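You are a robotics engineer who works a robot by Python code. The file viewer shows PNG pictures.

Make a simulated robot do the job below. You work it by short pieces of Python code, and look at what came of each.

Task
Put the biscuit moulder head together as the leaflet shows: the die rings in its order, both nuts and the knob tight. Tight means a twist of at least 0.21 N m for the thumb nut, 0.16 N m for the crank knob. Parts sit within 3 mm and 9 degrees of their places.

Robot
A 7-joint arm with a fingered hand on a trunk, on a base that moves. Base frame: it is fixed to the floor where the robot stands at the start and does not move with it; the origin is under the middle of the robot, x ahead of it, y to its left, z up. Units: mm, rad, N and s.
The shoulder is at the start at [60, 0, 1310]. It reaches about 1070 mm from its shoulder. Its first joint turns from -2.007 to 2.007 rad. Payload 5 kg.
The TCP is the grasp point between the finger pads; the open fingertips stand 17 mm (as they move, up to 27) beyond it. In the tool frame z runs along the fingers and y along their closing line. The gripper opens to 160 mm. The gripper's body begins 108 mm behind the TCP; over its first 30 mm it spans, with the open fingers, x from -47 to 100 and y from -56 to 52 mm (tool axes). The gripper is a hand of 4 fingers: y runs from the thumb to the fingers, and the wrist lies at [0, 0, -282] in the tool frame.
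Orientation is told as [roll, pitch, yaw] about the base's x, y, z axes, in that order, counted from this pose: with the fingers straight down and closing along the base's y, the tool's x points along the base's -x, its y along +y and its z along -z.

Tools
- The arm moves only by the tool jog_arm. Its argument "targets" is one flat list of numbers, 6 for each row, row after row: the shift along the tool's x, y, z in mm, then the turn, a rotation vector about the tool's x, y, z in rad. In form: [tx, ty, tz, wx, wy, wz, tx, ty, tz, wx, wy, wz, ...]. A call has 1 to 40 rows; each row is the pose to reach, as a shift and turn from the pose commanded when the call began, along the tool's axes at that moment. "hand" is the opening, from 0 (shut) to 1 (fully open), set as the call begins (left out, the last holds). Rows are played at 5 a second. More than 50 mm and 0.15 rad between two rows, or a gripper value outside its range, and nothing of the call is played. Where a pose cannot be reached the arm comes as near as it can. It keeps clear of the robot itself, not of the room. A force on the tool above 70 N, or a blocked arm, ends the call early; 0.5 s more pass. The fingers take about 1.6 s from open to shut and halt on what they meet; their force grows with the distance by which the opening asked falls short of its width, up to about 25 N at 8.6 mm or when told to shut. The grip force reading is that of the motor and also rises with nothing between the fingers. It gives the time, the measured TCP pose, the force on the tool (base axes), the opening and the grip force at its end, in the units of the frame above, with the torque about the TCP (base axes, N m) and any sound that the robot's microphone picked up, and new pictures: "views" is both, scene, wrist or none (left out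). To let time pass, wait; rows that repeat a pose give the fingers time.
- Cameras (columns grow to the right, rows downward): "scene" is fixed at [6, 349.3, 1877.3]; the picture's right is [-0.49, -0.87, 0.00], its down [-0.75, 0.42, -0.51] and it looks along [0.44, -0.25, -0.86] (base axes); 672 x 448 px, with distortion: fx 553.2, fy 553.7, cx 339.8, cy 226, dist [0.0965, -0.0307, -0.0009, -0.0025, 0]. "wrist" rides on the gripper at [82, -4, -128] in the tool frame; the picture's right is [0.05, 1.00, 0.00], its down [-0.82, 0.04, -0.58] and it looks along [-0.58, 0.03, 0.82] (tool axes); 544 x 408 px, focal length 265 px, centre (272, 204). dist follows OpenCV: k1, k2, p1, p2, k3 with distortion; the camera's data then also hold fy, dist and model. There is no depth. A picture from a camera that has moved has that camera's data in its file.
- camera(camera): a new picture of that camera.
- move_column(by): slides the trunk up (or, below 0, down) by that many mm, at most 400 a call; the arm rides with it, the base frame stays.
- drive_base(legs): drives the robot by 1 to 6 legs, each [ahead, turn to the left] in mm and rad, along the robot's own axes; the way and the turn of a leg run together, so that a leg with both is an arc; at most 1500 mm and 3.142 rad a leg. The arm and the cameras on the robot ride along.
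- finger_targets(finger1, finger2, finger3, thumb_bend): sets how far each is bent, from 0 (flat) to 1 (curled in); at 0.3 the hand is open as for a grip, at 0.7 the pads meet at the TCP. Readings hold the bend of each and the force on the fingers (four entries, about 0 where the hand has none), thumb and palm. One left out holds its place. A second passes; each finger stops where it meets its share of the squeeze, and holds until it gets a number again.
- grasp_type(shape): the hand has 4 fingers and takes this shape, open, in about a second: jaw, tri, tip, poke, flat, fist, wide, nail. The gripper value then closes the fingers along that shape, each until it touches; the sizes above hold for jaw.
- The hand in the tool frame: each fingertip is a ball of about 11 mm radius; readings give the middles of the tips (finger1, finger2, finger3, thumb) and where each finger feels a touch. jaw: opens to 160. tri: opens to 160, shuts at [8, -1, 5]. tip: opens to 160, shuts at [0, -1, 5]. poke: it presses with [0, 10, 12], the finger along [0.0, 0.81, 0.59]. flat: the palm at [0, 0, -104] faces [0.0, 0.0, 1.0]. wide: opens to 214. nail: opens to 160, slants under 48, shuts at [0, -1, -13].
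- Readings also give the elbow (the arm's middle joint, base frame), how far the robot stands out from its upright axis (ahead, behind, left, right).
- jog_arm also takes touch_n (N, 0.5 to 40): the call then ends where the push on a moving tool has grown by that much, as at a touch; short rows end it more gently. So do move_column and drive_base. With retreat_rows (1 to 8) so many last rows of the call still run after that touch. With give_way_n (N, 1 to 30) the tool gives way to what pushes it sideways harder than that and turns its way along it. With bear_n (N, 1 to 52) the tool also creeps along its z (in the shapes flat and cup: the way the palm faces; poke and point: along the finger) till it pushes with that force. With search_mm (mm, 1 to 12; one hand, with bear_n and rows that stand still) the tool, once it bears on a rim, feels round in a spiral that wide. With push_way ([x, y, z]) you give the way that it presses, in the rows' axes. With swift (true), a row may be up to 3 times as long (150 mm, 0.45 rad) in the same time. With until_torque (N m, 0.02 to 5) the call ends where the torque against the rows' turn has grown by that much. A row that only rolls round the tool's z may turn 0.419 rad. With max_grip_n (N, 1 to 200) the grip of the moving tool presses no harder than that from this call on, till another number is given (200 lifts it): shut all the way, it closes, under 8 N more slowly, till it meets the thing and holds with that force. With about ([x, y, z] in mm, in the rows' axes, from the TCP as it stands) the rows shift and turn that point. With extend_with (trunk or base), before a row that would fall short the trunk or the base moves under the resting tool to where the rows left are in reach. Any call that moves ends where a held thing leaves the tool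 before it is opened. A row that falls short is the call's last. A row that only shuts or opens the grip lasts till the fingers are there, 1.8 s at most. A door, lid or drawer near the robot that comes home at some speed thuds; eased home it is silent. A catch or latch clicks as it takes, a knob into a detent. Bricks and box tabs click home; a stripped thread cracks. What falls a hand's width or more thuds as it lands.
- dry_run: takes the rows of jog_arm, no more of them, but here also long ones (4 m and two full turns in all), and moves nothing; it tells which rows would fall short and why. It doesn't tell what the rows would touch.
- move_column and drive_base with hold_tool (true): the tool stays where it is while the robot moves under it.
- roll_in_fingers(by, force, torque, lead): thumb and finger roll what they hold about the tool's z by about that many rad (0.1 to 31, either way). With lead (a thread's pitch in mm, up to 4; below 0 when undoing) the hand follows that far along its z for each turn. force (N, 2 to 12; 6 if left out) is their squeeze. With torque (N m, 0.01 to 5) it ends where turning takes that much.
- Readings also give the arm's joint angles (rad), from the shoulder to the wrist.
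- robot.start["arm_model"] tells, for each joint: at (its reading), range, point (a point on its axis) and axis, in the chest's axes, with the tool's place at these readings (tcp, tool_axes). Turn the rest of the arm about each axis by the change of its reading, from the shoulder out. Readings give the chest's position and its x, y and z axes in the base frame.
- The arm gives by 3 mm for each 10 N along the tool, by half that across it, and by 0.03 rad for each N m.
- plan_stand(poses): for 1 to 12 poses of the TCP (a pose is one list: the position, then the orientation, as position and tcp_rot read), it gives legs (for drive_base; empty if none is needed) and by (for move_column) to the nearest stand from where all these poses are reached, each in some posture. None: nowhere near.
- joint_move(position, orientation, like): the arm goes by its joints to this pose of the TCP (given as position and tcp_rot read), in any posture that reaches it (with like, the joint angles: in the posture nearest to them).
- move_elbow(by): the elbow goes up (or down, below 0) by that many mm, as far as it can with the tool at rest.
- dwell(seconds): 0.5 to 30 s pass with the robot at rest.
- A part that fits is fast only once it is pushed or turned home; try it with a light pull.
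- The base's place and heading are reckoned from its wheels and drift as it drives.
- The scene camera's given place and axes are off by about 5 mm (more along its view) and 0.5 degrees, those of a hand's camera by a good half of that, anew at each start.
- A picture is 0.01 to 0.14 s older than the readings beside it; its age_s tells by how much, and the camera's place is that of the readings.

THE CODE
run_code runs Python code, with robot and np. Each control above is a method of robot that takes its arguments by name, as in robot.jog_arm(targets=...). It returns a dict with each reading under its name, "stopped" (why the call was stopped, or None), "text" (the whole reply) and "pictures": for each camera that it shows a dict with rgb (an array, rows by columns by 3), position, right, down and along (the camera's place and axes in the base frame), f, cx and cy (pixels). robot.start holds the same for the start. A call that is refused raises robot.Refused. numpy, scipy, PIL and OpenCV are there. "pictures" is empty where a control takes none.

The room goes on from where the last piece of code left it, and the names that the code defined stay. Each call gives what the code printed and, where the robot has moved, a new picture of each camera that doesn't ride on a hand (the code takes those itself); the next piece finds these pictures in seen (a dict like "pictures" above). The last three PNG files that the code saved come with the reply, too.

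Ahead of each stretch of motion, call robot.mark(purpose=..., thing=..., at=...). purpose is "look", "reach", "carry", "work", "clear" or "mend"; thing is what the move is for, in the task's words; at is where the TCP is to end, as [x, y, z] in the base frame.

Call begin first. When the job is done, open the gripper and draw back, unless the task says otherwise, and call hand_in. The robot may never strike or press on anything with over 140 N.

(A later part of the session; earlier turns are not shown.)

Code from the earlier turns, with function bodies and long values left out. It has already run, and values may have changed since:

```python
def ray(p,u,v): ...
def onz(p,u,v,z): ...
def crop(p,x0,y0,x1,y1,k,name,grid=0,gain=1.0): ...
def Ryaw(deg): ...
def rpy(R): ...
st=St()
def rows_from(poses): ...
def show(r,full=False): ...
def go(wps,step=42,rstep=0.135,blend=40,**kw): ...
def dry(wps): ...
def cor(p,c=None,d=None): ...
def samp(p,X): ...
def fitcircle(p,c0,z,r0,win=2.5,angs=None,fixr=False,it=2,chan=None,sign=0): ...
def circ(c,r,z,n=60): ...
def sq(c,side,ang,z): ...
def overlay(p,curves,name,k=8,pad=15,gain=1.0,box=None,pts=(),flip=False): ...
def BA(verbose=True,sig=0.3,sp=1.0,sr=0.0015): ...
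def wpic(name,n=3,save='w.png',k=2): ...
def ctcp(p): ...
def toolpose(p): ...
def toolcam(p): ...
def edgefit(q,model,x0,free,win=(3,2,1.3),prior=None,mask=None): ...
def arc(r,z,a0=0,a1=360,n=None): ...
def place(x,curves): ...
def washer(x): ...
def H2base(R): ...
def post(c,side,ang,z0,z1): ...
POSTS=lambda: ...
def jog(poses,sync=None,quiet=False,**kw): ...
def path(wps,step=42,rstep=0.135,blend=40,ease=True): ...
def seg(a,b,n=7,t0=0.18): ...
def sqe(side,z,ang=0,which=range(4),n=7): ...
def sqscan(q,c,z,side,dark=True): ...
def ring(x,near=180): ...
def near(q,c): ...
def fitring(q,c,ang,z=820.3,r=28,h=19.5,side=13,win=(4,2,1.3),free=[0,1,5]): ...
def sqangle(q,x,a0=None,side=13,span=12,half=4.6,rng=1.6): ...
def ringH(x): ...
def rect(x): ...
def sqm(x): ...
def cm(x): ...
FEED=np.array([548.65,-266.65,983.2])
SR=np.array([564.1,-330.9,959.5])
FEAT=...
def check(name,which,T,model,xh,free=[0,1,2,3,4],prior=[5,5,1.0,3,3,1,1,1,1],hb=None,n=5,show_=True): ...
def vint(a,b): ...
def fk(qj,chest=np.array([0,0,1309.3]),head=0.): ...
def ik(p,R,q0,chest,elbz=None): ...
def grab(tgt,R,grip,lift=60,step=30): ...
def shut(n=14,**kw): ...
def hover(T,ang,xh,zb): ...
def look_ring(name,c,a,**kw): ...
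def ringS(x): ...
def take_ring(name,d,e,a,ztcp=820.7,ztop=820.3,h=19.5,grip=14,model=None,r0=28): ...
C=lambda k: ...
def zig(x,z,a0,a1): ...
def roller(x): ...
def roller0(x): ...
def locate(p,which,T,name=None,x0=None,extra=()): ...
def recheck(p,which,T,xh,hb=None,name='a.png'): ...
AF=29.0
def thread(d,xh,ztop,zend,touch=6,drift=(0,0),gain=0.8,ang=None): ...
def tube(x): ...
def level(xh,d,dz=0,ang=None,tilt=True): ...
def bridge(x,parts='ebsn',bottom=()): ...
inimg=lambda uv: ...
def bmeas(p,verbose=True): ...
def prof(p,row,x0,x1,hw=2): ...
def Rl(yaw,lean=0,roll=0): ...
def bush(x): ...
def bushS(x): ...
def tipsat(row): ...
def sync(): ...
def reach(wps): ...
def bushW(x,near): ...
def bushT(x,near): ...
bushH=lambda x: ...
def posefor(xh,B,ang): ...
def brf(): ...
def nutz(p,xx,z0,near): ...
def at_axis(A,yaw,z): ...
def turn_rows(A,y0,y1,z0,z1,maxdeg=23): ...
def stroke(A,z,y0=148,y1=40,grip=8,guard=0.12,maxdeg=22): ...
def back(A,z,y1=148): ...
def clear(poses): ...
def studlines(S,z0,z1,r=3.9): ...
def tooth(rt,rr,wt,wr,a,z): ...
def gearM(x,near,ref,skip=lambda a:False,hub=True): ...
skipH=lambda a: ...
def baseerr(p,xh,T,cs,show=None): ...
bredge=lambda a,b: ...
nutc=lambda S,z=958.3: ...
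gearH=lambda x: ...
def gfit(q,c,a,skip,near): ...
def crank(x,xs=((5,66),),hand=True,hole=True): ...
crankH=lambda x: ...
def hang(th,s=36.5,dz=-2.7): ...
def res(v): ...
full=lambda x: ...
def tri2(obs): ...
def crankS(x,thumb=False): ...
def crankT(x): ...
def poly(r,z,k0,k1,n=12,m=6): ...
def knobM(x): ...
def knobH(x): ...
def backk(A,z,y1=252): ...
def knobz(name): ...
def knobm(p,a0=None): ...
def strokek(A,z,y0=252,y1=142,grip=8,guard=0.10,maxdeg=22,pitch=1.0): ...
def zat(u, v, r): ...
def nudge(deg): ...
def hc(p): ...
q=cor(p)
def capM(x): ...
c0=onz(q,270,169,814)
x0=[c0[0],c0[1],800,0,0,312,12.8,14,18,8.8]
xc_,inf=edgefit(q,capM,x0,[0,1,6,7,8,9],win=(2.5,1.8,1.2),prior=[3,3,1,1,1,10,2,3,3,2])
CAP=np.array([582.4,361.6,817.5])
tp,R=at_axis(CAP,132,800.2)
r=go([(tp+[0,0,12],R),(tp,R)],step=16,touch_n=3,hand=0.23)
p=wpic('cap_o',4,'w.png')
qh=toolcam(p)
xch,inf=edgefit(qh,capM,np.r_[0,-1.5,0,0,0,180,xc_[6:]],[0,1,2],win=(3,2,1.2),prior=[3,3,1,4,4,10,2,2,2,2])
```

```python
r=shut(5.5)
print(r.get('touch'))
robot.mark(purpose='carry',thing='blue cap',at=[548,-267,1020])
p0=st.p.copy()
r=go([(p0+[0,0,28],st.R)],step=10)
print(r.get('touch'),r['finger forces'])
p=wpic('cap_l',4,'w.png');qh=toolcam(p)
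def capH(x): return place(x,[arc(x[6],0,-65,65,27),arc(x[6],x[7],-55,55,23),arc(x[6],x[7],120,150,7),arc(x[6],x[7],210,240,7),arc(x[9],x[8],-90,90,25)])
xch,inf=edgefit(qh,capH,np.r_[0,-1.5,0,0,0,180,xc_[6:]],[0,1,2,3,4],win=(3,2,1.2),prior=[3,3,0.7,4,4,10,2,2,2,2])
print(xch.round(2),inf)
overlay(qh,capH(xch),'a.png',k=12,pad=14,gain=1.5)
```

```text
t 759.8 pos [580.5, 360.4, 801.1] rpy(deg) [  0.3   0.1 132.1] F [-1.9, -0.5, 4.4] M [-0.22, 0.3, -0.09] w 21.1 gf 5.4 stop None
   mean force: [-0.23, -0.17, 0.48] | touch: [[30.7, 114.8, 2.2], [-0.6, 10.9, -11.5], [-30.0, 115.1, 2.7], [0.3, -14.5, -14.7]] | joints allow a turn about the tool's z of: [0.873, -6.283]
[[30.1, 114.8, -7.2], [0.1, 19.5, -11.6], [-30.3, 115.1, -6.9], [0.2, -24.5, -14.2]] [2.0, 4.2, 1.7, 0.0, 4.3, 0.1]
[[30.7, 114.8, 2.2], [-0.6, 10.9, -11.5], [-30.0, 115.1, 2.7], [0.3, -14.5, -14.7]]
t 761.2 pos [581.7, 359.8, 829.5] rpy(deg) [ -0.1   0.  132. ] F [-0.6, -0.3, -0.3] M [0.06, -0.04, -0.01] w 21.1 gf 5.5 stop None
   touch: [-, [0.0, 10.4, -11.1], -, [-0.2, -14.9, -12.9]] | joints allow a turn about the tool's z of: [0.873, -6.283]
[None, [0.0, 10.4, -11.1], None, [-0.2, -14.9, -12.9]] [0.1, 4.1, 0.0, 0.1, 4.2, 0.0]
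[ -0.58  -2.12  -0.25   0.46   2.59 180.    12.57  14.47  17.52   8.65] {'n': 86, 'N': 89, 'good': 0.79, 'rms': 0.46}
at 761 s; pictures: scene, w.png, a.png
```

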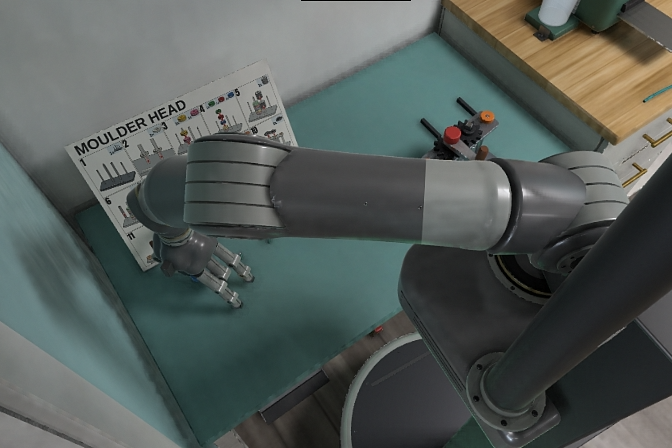

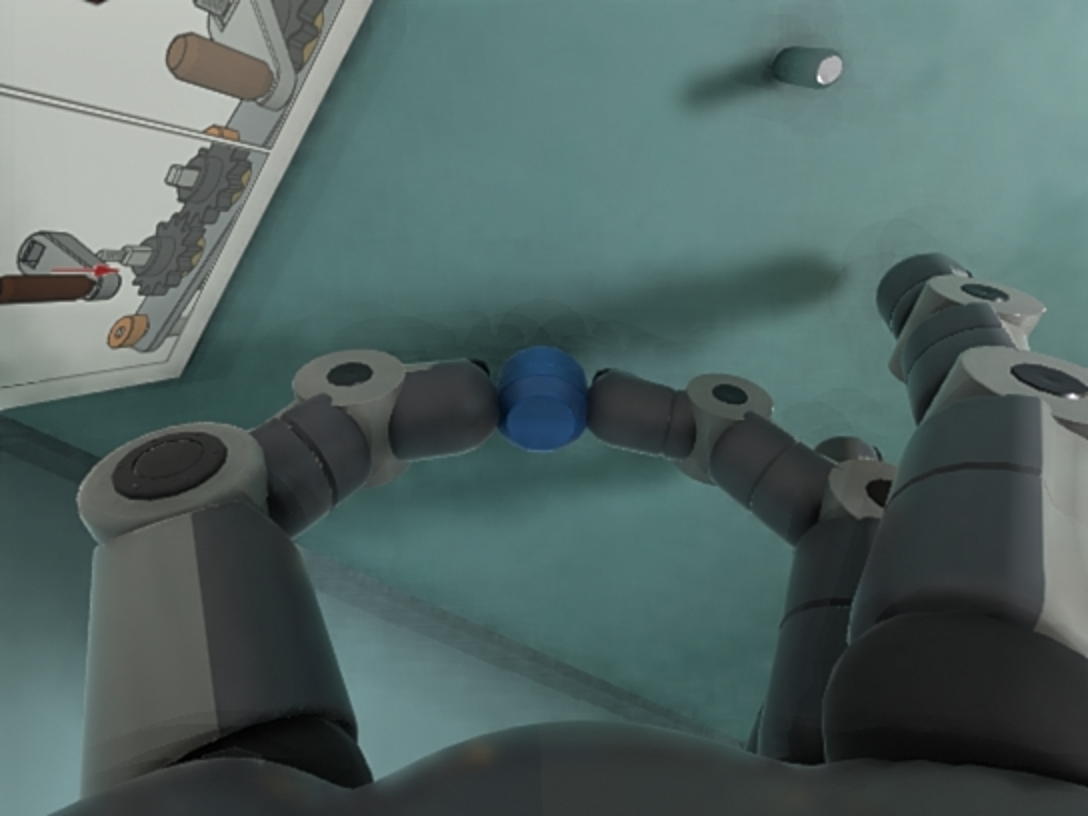

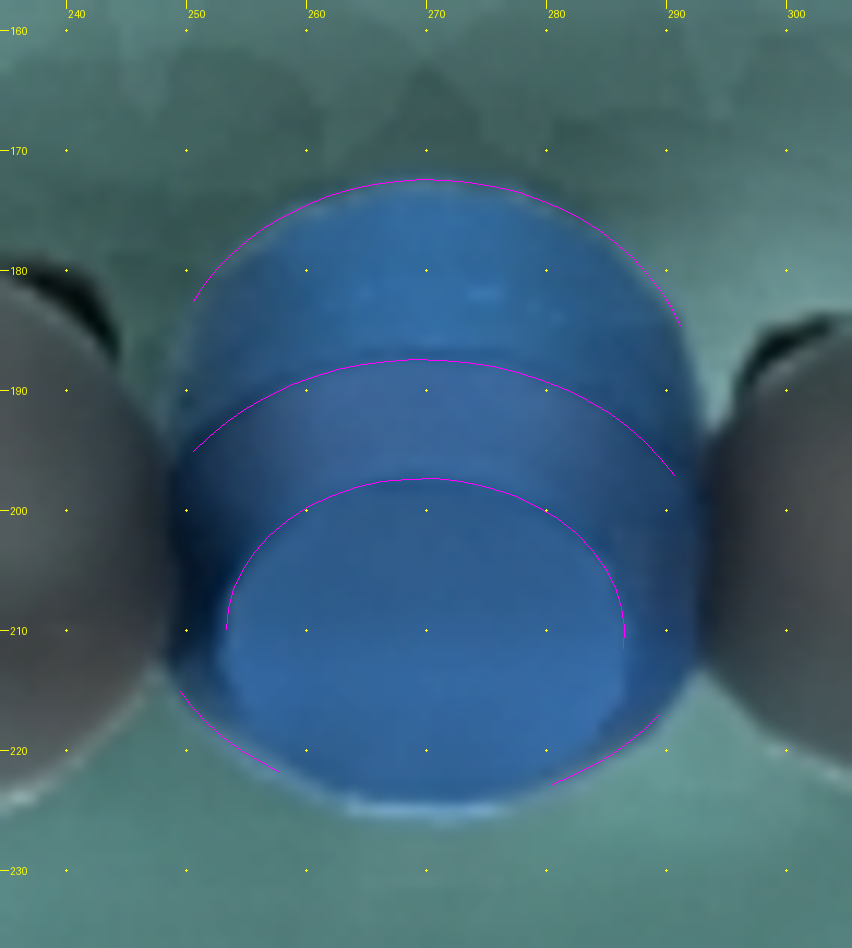

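```python
R=Ryaw(132);Bh=np.array([-0.4,-2.0,-0.2])
tp=np.r_[FEED[:2],1017]-H2base(R)@Bh
w=[([574,290,960],R),([560,-60,1066],R),(np.r_[tp[:2]+[1,6],1066],R),(tp,R)]
print(reach(w),clear(path(w)))
r=go(w,blend=30,hand=0,max_grip_n=8)
p=wpic('cap_d1',4,'w.png');qh=toolcam(p)
xc1,inf=edgefit(qh,capH,xch,[0,1,2,3,4],win=(3,2,1.2),prior=[3,3,0.7,4,4,10,2,2,2,2])
print(xc1.round(2),inf)
overlay(qh,capH(xc1),'a.png',k=12,pad=14,gain=1.5)
c=baseerr(p,np.r_[xc1[:8],0,0],np.r_[FEED[:2],1017],FEAT['f'](),show='b.png')
c=baseerr(p,np.r_[xc1[:8],0,0],np.r_[FEED[:2],1017],nutc(SR))
```

```text
every row is in reach [ 63.2 224.2]
t 765.8 pos [547.3, -269.3, 1016.2] rpy(deg) [ -0.1  -0.1 132. ] F [-0.4, 0.1, -0.1] M [-0.01, -0.01, 0.0] w 19.8 gf 8.0 stop None
   touch: [-, [0.5, 10.9, -12.1], -, [-0.1, -14.9, -14.0]] | joints allow a turn about the tool's z of: [2.967, -5.411]
[ -1.47  -2.62   1.12  -2.07   2.21 180.    12.57  14.47  17.52   8.65] {'n': 89, 'N': 89, 'good': 0.87, 'rms': 0.38}
base [ 0.65 -0.62  0.05] {'n': 36, 'N': 36, 'good': 0.64, 'rms': 0.68} err [ 2.02 -1.18 -0.03] tp-cmd [ 1.5 -1.4 -1.3]
base [ 1.38 -0.14 -1.02] {'n': 49, 'N': 49, 'good': 0.82, 'rms': 0.48} err [ 1.29 -1.66  1.03] tp-cmd [ 1.5 -1.4 -1.3]
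at 766 s; pictures: scene, w.png, a.png, b.png
```

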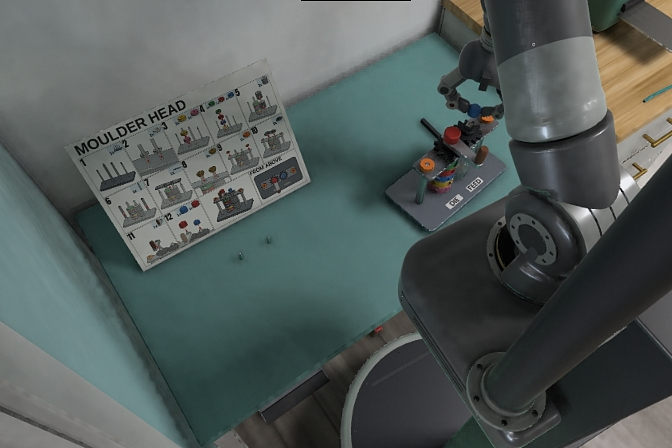

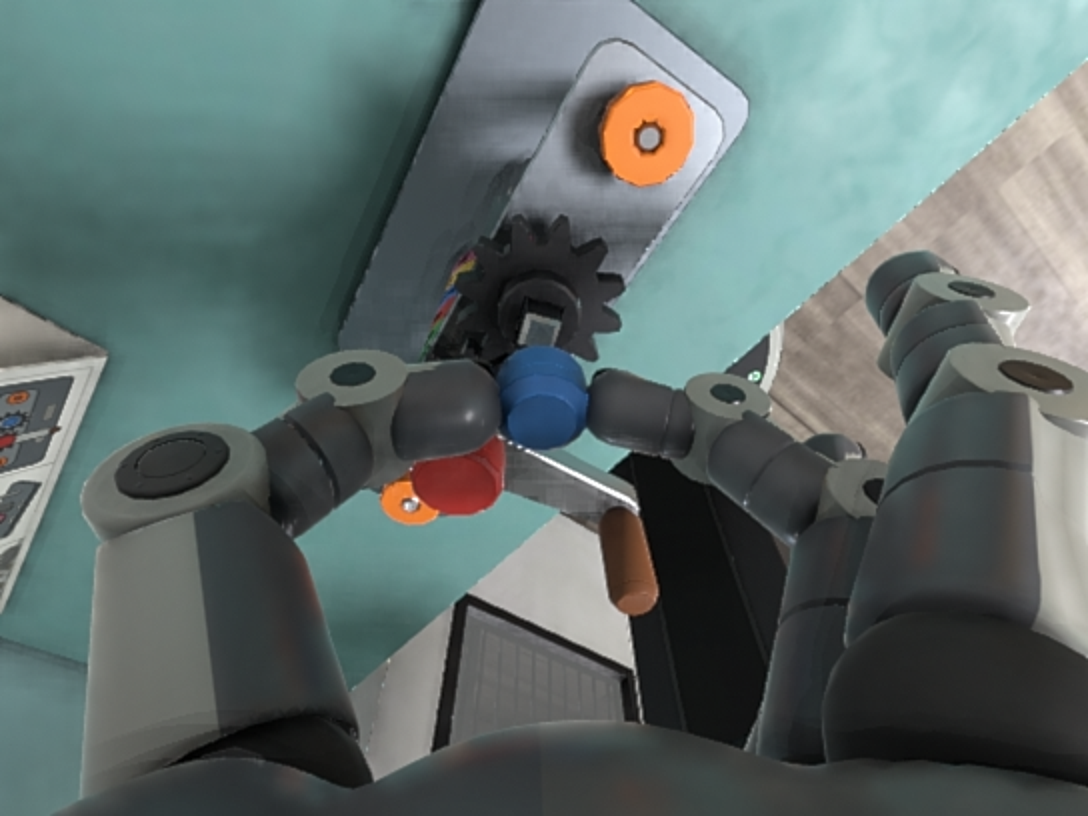

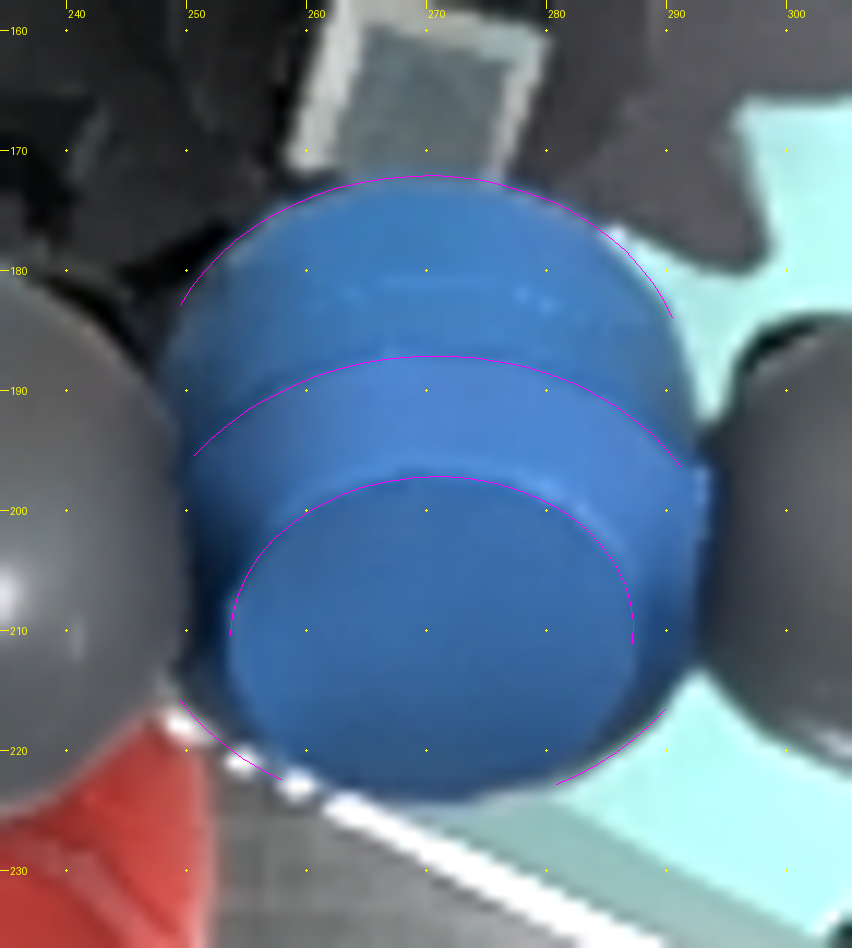

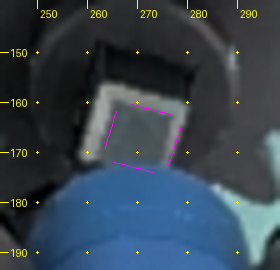

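```python
p=st.pics['cap_d1'];q=cor(p);qh=toolcam(p)
xc1b,inf=edgefit(qh,capH,np.r_[-0.6,-2.3,-0.2,xc1[3:]],[0,1,3,4],win=(2,1.5,1.2),prior=[3,3,0.7,4,4,10,2,2,2,2]);print(xc1b.round(2),inf)
def fsq(x): return place(np.r_[FEED+x[:3],0,0,AF+x[3]],sqe(x[4],0,n=9)+sqe(x[5],-(x[5]-x[4])/2,n=9))
mask=lambda uv:uv[:,1]<171
for s0 in ([1.4,-0.3,0],[1.4,-0.8,-1],[1.9,-0.4,0]):
    xf,inf=edgefit(q,fsq,s0+[0,9,12],[0,1,3,4,5],win=(1.3,1.0,1.0),prior=[3,3,0.4,3,1,1],mask=mask);print(xf.round(2),inf)
overlay(q,fsq(xf),'b.png',k=24,pad=8,gain=1.3)
tp,Rp=toolpose(p);W=tp+H2base(Rp)@xc1b[:3];print(W-FEED-xf[:3])
```

```text
[ -0.75  -2.57  -0.2   -2.08   2.49 180.    12.57  14.47  17.52   8.65] {'n': 89, 'N': 89, 'good': 0.87, 'rms': 0.39}
[ 1.59 -0.    0.   -0.15  8.71 12.24] {'n': 50, 'N': 72, 'good': 1.0, 'rms': 0.23}
[ 1.33 -1.44 -1.    1.83 10.26 10.29] {'n': 58, 'N': 72, 'good': 0.93, 'rms': 0.25}
[ 1.59  0.    0.   -0.22  8.7  12.23] {'n': 50, 'N': 72, 'good': 1.0, 'rms': 0.24}
[ 0.55777581 -1.30080715 32.49944752]
at 766 s; pictures: b.png
```

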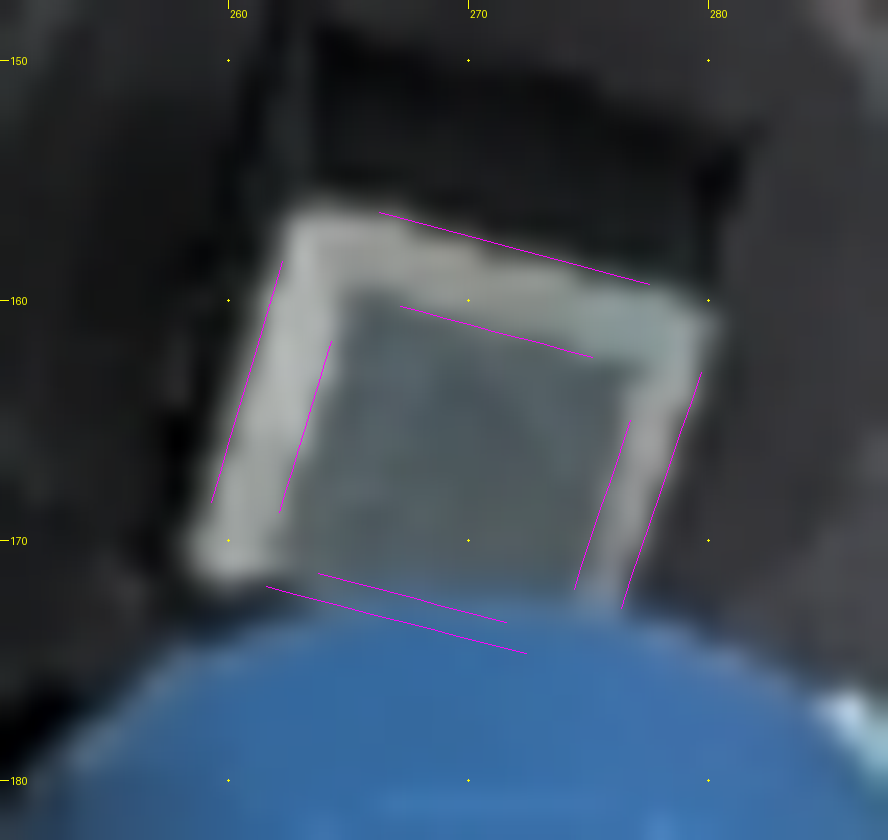

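```python
xuse=np.r_[xc1b[:3],-1.6,0.7,180,12.57,14.47,0,0]
B0=st.p+H2base(st.R)@xc1b[:3]          # cap bottom in commanded terms
Bt=np.r_[B0[:2]+[-0.7,1.45],987.5]
tp,R=posefor(xuse,Bt,312)
print(tp,np.degrees(rpy(R)),Bt)
r=go([(tp+[0,0,9],R),(tp,R)],step=14)
p=wpic('cap_d2',4,'w.png');qh=toolcam(p);q=cor(p)
xc2b,inf=edgefit(qh,capH,xc1b,[0,1,3,4],win=(2,1.5,1.2),prior=[3,3,0.7,4,4,10,2,2,2,2]);print(xc2b.round(2),inf)
# the right nut and the knob as references, relative to the last picture
q1=cor(st.pics['cap_d1'])
def nutfit(q,s0): return edgefit(q,lambda y:[c+y[:3] for c in nutc(SR)],s0,[0,1],win=(3,2,1.3),prior=[3,3,0.4])
n1,i1=nutfit(q1,[1,0,0]);n2,i2=nutfit(q,[0,0,0]);print(n1.round(2),i1,n2.round(2),i2)
tp_,Rp=toolpose(p);W=tp_+H2base(Rp)@xc2b[:3];print('err',(W-FEED-xf[:3]-(n2-n1)).round(2),tp_-st.p)
```

```text
[ 546.20281288 -266.23828421  987.78067619] [  1.60011936  -0.69972707 131.98045388] [ 548.60284773 -265.07930135  987.5       ]
t 766.9 pos [546.9, -266.6, 988.3] rpy(deg) [  1.5  -0.7 132.1] F [1.1, -0.4, 0.5] M [0.01, -0.01, -0.03] w 19.8 gf 7.9 stop None
   touch: [-, [-0.5, 11.1, -12.1], -, [-0.4, -14.8, -13.8]] | joints allow a turn about the tool's z of: [2.618, -5.585]
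[ -0.9   -2.23  -0.2   -1.15   2.89 180.    12.57  14.47  17.52   8.65] {'n': 89, 'N': 89, 'good': 0.81, 'rms': 0.45}
[ 1.61 -0.12  0.  ] {'n': 49, 'N': 49, 'good': 0.78, 'rms': 0.51} [-0.5  -0.36  0.  ] {'n': 49, 'N': 49, 'good': 0.8, 'rms': 0.49}
err [0.11 0.34 5.34] [-0.21243704 -1.13749487  1.03185883]
at 767 s; pictures: scene, w.png
```

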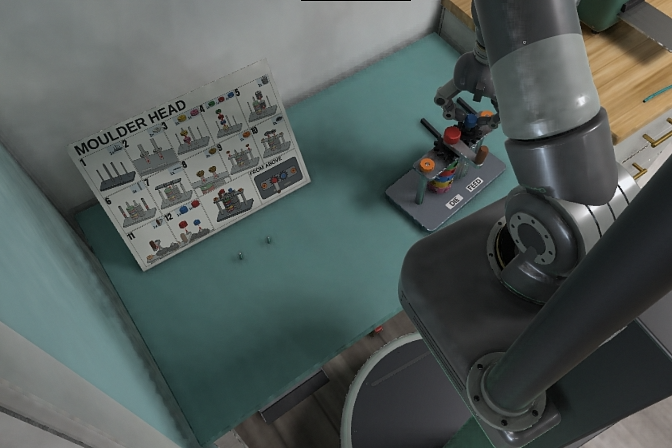

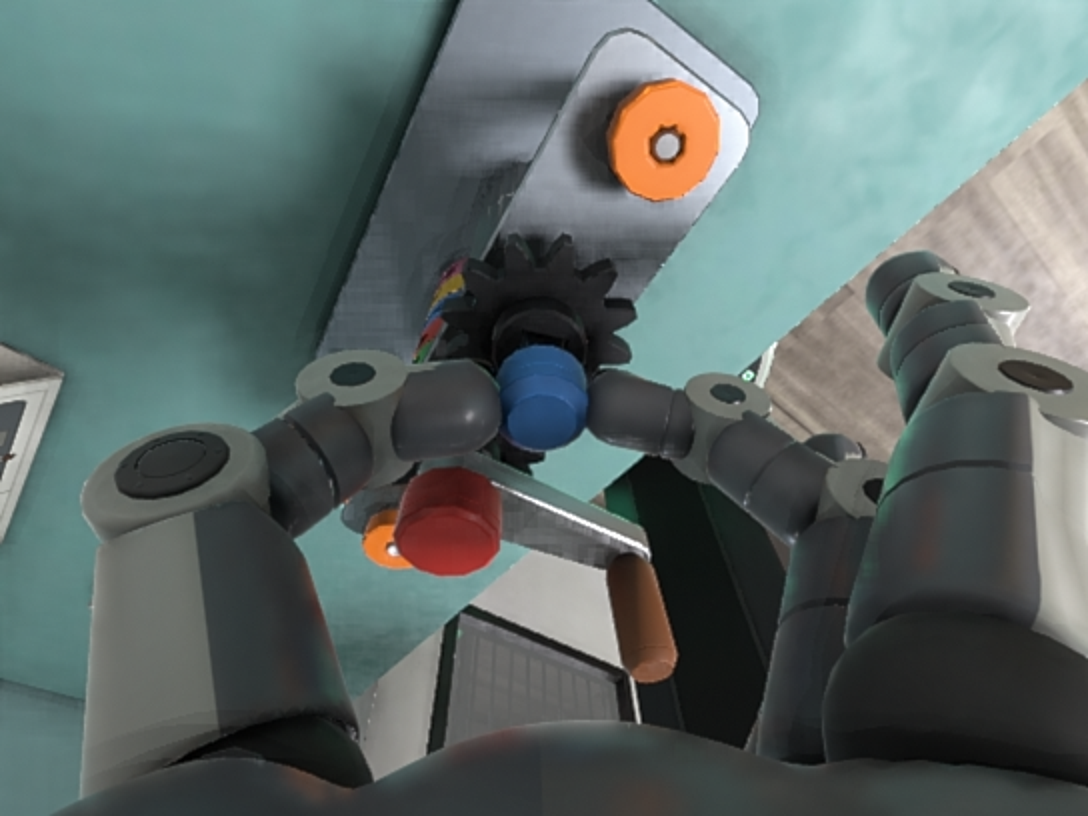

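```python
robot.mark(purpose='carry',thing='blue cap',at=[546,-266.5,972])
p0=st.p.copy()+[-0.1,-0.25,0]
r=jog([(p0+[0,0,-d],st.R) for d in np.arange(2,18.1,2)],touch_n=3)
if r['stopped']: sync()
print(st.p,r['finger forces'])
def capm(name,xs=None):
    p=wpic(name,4,'w.png');qh=toolcam(p);q=cor(p)
    x,inf=edgefit(qh,capH,xc2b if xs is None else xs,[0,1,2,3,4],win=(2.5,1.5,1.2),prior=[0.6,2,2,4,4,10,2,2,2,2])
    n,i=nutfit(q,[0,0,0]);tp_,Rp=toolpose(p);W=tp_+H2base(Rp)@x[:3]
    print('cap in hand',x[:5].round(2),inf,'bottom-FEED',(W-FEED-xf[:3]-(n-n1)).round(2),'z',W[2].round(1),'tp-cmd',(tp_-st.p).round(1))
    overlay(qh,capH(x),'a.png',k=10,pad=25,gain=1.8)
    return x
xc3=capm('cap_d3')
```

```text
t 769.1 pos [546.8, -265.9, 975.8] rpy(deg) [  1.5  -0.7 132.1] F [0.7, -0.1, 0.8] M [0.01, -0.02, 0.01] w 19.4 gf 7.5 stop stopped in row 8: the force on the tool changed by as much as was asked; the commanded pose now lies on the row's line, as far along as the tool got
   touch: [-, [0.2, 10.4, -11.9], -, [0.1, -15.4, -14.2]] | joints allow a turn about the tool's z of: [2.618, -5.585] | stopped in row 8: the force on the tool changed by as much as was asked; the commanded pose now lies on the row's line, as far along as the tool got
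sync: dp [ 0.01 -0.18  0.07] rpy [  1.6   -0.7  131.98] was [  1.6   -0.7  131.98]
[ 546.11107333 -266.6720177   975.85223971] [0.1, 8.3, 0.1, 0.0, 8.5, 0.0]
cap in hand [-2.05 -2.52  1.92 -1.85  2.89] {'n': 88, 'N': 89, 'good': 0.92, 'rms': 0.36} bottom-FEED [ 1.44 -0.62 -5.24] z 978.0 tp-cmd [ 1.3 -0.3  0.3]
at 769 s; pictures: scene, w.png, a.png
```

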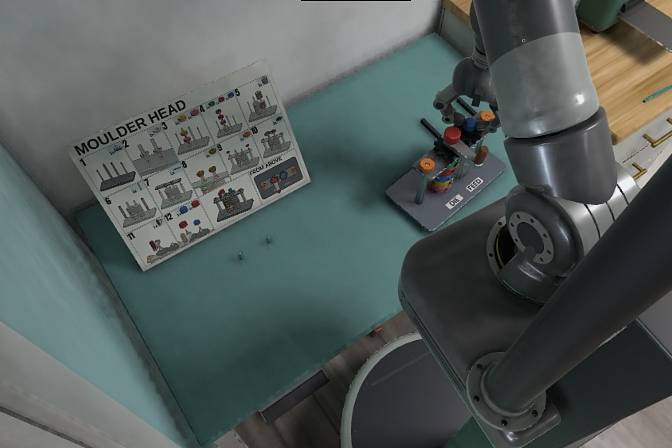

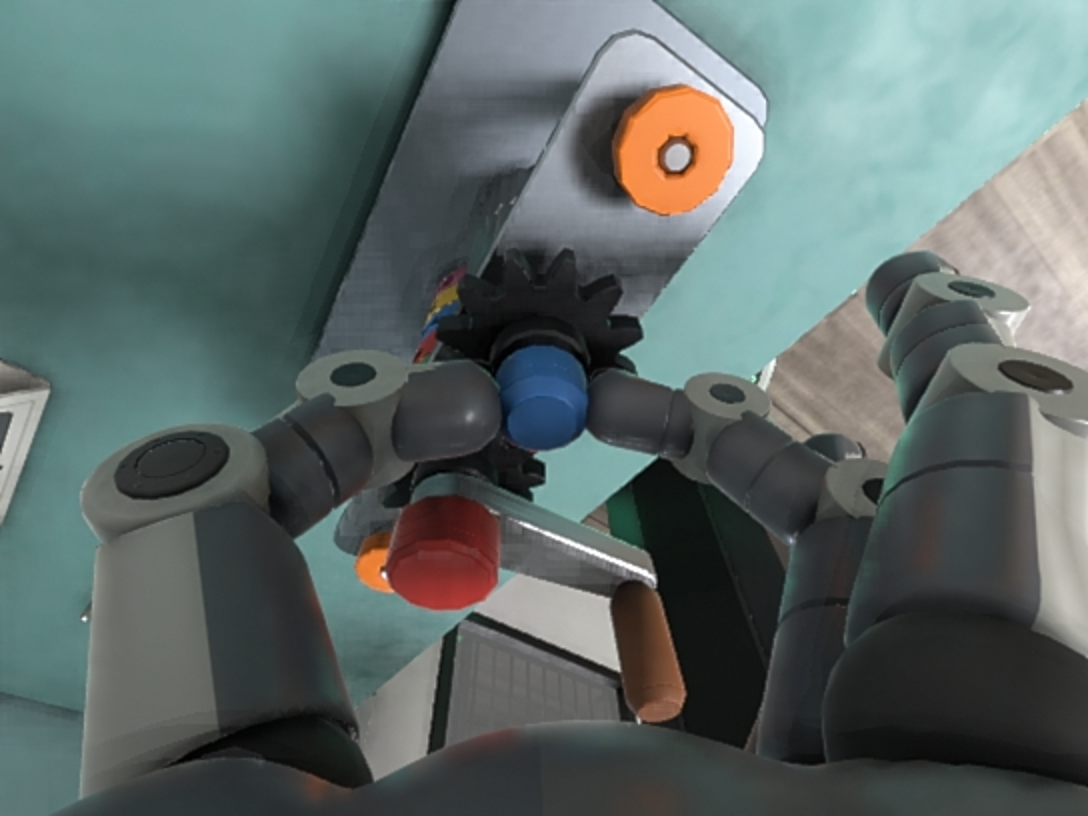

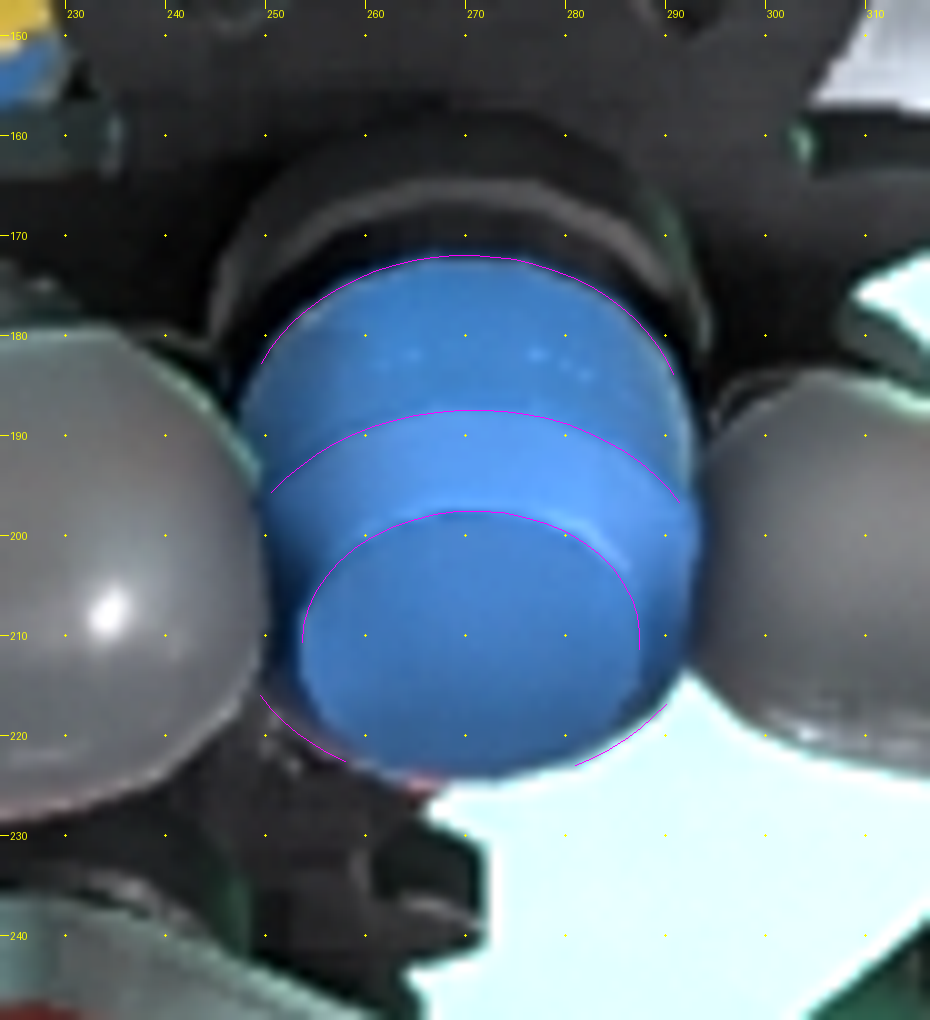

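```python
robot.mark(purpose='work',thing='blue cap',at=[546,-266.7,971])
p0=st.p.copy()
r=jog([(p0,st.R),(p0,st.R)],hand=0,max_grip_n=21)
print(r['finger forces'])
r=jog([(p0+[0,0,-d],st.R) for d in np.arange(1,10.1,1)],touch_n=18)
print(r['finger forces'],r.get('sound'))
if r['stopped']: sync()
xc4=capm('cap_d4')
```

```text
t 769.8 pos [546.8, -265.9, 975.6] rpy(deg) [  1.5  -0.7 132.1] F [0.5, -0.4, 0.6] M [-0.01, -0.03, -0.01] w 18.7 gf 20.9 stop None
   mean force: [0.72, -0.63, 0.89] | touch: [-, [0.1, 11.1, -11.9], -, [-0.3, -15.5, -13.9]] | joints allow a turn about the tool's z of: [2.618, -5.585]
[0.0, 18.2, 0.0, 0.1, 18.7, 0.0]
t 772.6 pos [547.6, -267.1, 974.4] rpy(deg) [  1.3  -0.5 132.1] F [0.4, -0.4, 3.7] M [0.0, 0.0, 0.04] w 19.6 gf 20.9 stop stopped in row 10: the force on the tool changed by as much as was asked; the commanded pose now lies on the row's line, as far along as the tool got
   touch: [-, [0.3, 11.2, -13.1], -, [-0.5, -14.5, -14.3]] | joints allow a turn about the tool's z of: [2.618, -5.585] | heard: snap | stopped in row 10: the force on the tool changed by as much as was asked; the commanded pose now lies on the row's line, as far along as the tool got
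[0.0, 19.8, 0.0, 0.0, 19.8, 0.0] None
sync: dp [ 0.23  0.02 -1.99] rpy [  1.6   -0.7  131.98] was [  1.6   -0.7  131.98]
cap in hand [-2.02 -2.21  3.21 -2.    2.31] {'n': 88, 'N': 89, 'good': 0.92, 'rms': 0.34} bottom-FEED [ 1.82 -0.95 -6.45] z 976.8 tp-cmd [ 0.9 -0.8  1.2]
at 773 s; pictures: scene, w.png, a.png
```

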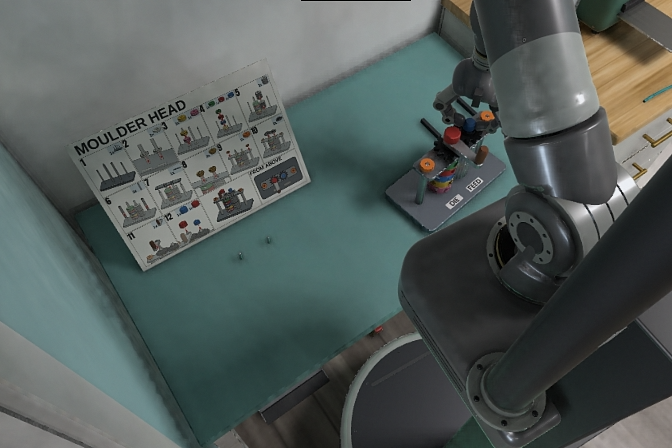

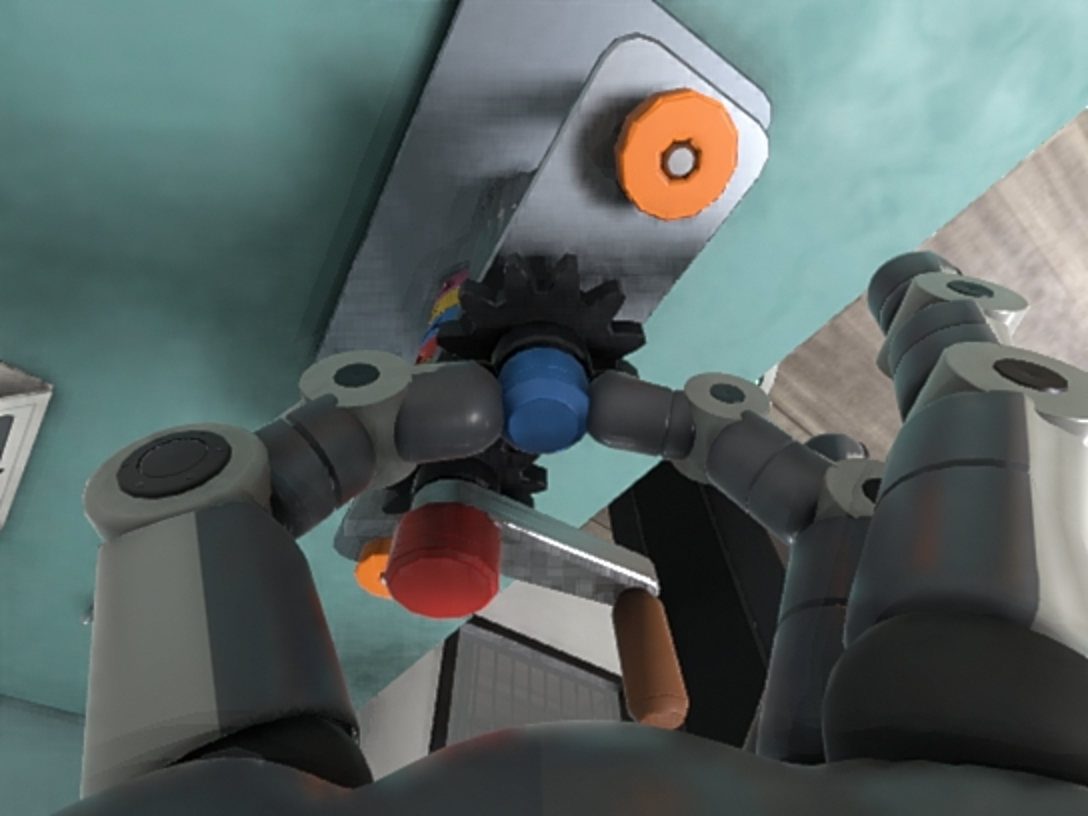

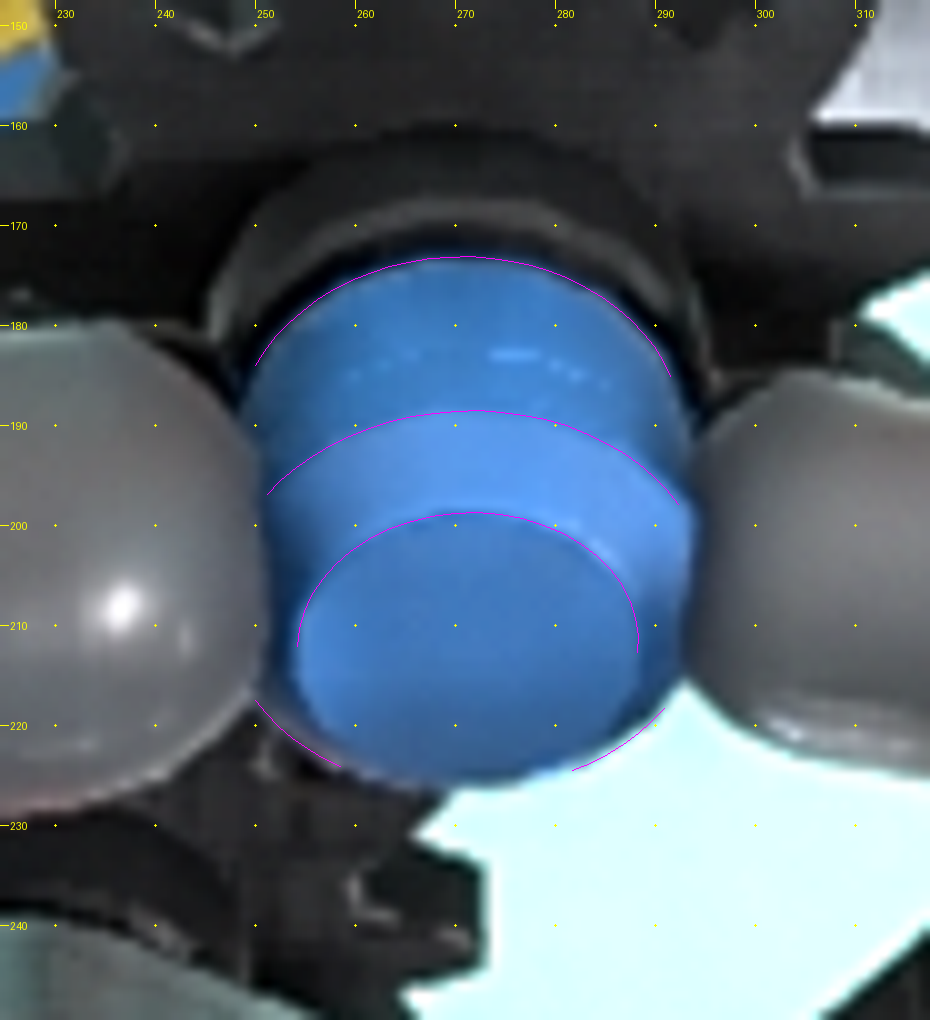

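```python
print([k for k in r.keys()])
def hubfit(nm):
    p=st.pics[nm];q=cor(p);n,_=nutfit(q,[0,0,0]);c=FEED+xf[:3]+(n-n1);c[2]=0
    M=lambda x:[arc(x[3],x[2],312-75,312+75,31)+c+[x[0],x[1],0],arc(x[3]-1,x[2]+1,312-60,312+60,25)+c+[x[0],x[1],0]]
    x,inf=edgefit(q,M,[0,0,970.5,14.5],[0,1,2,3],win=(2,1.3,1),prior=[0.5,0.5,2,1]);print(nm,'hub',x.round(2),inf)
    Mc=lambda x:[arc(12.57,x[2],312-65,312+65,31)+c+[x[0],x[1],0],arc(12.57,x[2]+14.47,312-55,312+55,25)+c+[x[0],x[1],0]]
    x,inf=edgefit(q,Mc,[0,0,975],[0,1,2],win=(2.5,1.3,1),prior=[0.3,0.3,3]);print(nm,'cap',x.round(2),inf)
hubfit('cap_d3');hubfit('cap_d4')
p=st.pics['cap_h'];crop(p,0,0,200,200,6,'a.png',0,1.2)
print([k for k in st.pics])
```

```text
['stopped', 'text', 't', 'position', 'tcp_rot', 'wrist_force', 'moment', 'gripper_width', 'finger_force', 'shape', 'bend', 'finger forces', 'fingertips', 'touch', 'joint angles', 'elbow', "joints allow a turn about the tool's z of", 'trunk travel left (down, up)', 'robot x, y, heading', 'stands out', 'chest position', 'chest axes', 'heard', 'stopped in row 10', 'pictures']
cap_d3 hub [  0.39   0.42 970.96  14.77] {'n': 55, 'N': 56, 'good': 0.91, 'rms': 0.39}
cap_d3 cap [  3.92  -2.95 984.85] {'n': 56, 'N': 56, 'good': 0.89, 'rms': 0.32}
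cap_d4 hub [  0.    -1.11 968.83  12.66] {'n': 56, 'N': 56, 'good': 0.73, 'rms': 0.52}
cap_d4 cap [  3.43  -2.75 981.7 ] {'n': 56, 'N': 56, 'good': 0.96, 'rms': 0.26}
['W0', 'a1', 'a2', 'S0', 'a3', 'S1', 'a3b', 'a3c', 'a4', 'a5', 'a6', 'a7', 'a8', 'a9', 'a10', 'a11', 'a12', 'b1', 'b2', 'b3', 'b4', 'b5', 'b6', 'c1', 'c2', 'c3', 'c4', 'c5', 'c6', 'c7', 'c8', 'd0', 'd1', 'e1', 'e2', 'e3', 'e4', 'e5', 'f1', 'f2', 'f3', 'f4', 'g1', 'g2', 'g3', 'g4', 'h1', 'h2', 'h3', 'h4', 'i1', 'i2', 'i3', 'i4', 'i5', 'j1', 'j2', 'j3', 'j4', 'j5', 'k1', 'k2', 'k3', 'k4', 'k5', 'k6', 'l1', 'l2', 'l3', 'l4', 'l5', 'm1', 'm2', 'm3', 'm4', 'm5', 'm6', 'm7', 'm8', 'm9', 'm10', 'b7', 'b8', 'b9', 'b10', 'b11', 's7', 'u1', 'u2', 'u3', 'u4', 'u5', 'u6', 'u7', 'u8', 'u9', 'u10', 'v1', 'v2', 'v3', 'v4', 'v5', 'n1', 'n2', 'n3', 'n4', 'n5', 'n6', 'n7', 'n8', 'n9', 'n10', 'n11', 'n12', 'n13', 'o1', 'o2', 'o3', 'o4', 'o5', 'o6', 'o7', 'o8', 'g5', 'g6', 'g7', 'h5', 'h6', 'h7', 'k7', 'k8', 'k9', 'k10', 'k11', 'k12', 'k13', 'k14', 's_k0', 'crank_end', 'knob_h', 's_k1', 'knob_g', 'knob_l', 'knob_d1', 'knob_d2', 'knob_d3', 'knob_s1', 'knob_s2', 'knob_s3', 's_k3', 'knob_s3b', 'knob_t0', 'knob_t1', 's_k4', 'cap_h', 's_c0', 'cap_o', 'cap_l', 'cap_d1', 'cap_d2', 'cap_d3', 'cap_d4']
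at 773 s; pictures: a.png
```

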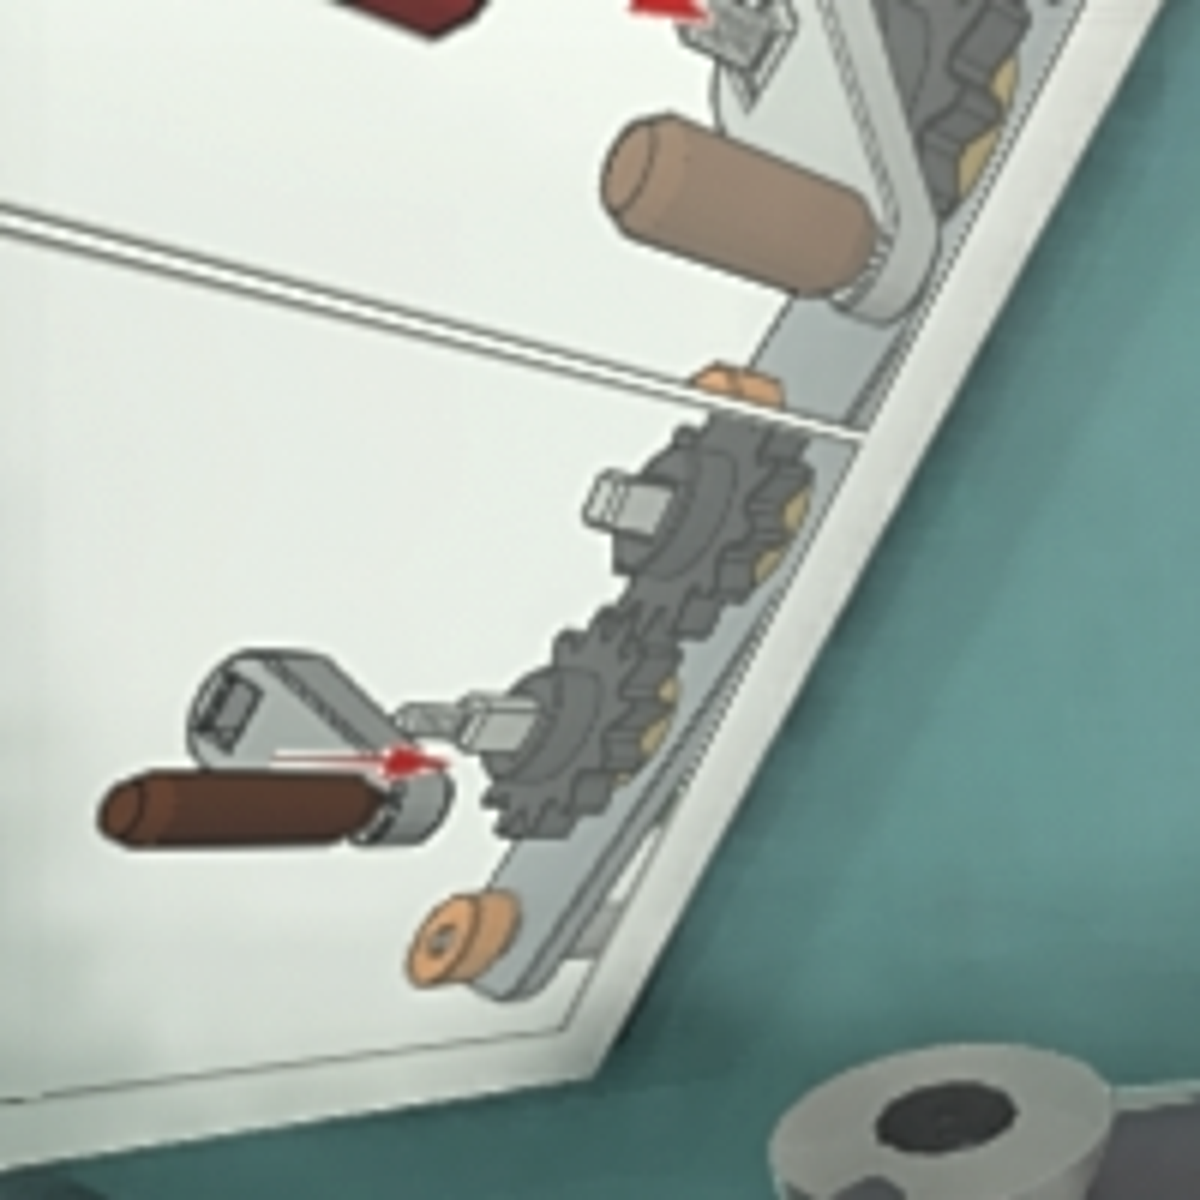

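```python
def zcyl(q,c,u,v,r):
    o,d=ray(q,u,v);c=c[:2];a=d[:2]@d[:2];b=2*d[:2]@(o[:2]-c);cc=(o[:2]-c)@(o[:2]-c)-r*r
    t=(-b-np.sqrt(b*b-4*a*cc))/2/a;return round(float((o+t*d)[2]),2)
for nm,vc,vs,vh in (('cap_d3',172,187.3,164.4),('cap_d4',173.1,188.5,167.4)):
    q=cor(st.pics[nm]);n,_=nutfit(q,[0,0,0]);c=FEED+xf[:3]+(n-n1)
    print(nm,'cap bottom',zcyl(q,c,270,vc,12.57),'shoulder',zcyl(q,c,270,vs,12.57),'hub edge',zcyl(q,c,270,vh,14.8))
p0=st.p.copy()
r0=robot.dwell(seconds=0.5);print(r0['mean force'],r0['position'])
r=jog([(p0+[0,0,d],st.R) for d in (0.8,1.6,2.4,3.2,3.2,3.2)],touch_n=9)
print(r['finger forces'],r.get('heard'))
if r['stopped']: sync()
xc5=capm('cap_d5')
```

```text
cap_d3 cap bottom 975.79 shoulder 991.38 hub edge 971.19
cap_d4 cap bottom 973.51 shoulder 989.14 hub edge 971.14
[1.54, -0.81, 3.39] [547.5, -267.0, 974.5]
t 774.4 pos [547.2, -267.8, 974.9] rpy(deg) [  1.3  -0.5 131.9] F [3.2, -1.8, -1.5] M [-0.01, -0.02, -0.01] w 18.6 gf 21.1 stop None
   mean force: [2.47, -1.47, -1.65] | touch: [-, [0.5, 10.9, -12.1], -, [-0.6, -13.7, -14.3]] | joints allow a turn about the tool's z of: [2.618, -5.585]
[0.1, 18.2, 0.0, 0.0, 18.9, 0.1] None
cap in hand [-2.42 -2.52  2.64 -2.11  2.42] {'n': 89, 'N': 89, 'good': 0.94, 'rms': 0.35} bottom-FEED [ 1.61 -1.12 -6.65] z 976.5 tp-cmd [ 1.6 -1.7 -1.6]
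at 774 s; pictures: scene, w.png, a.png
```

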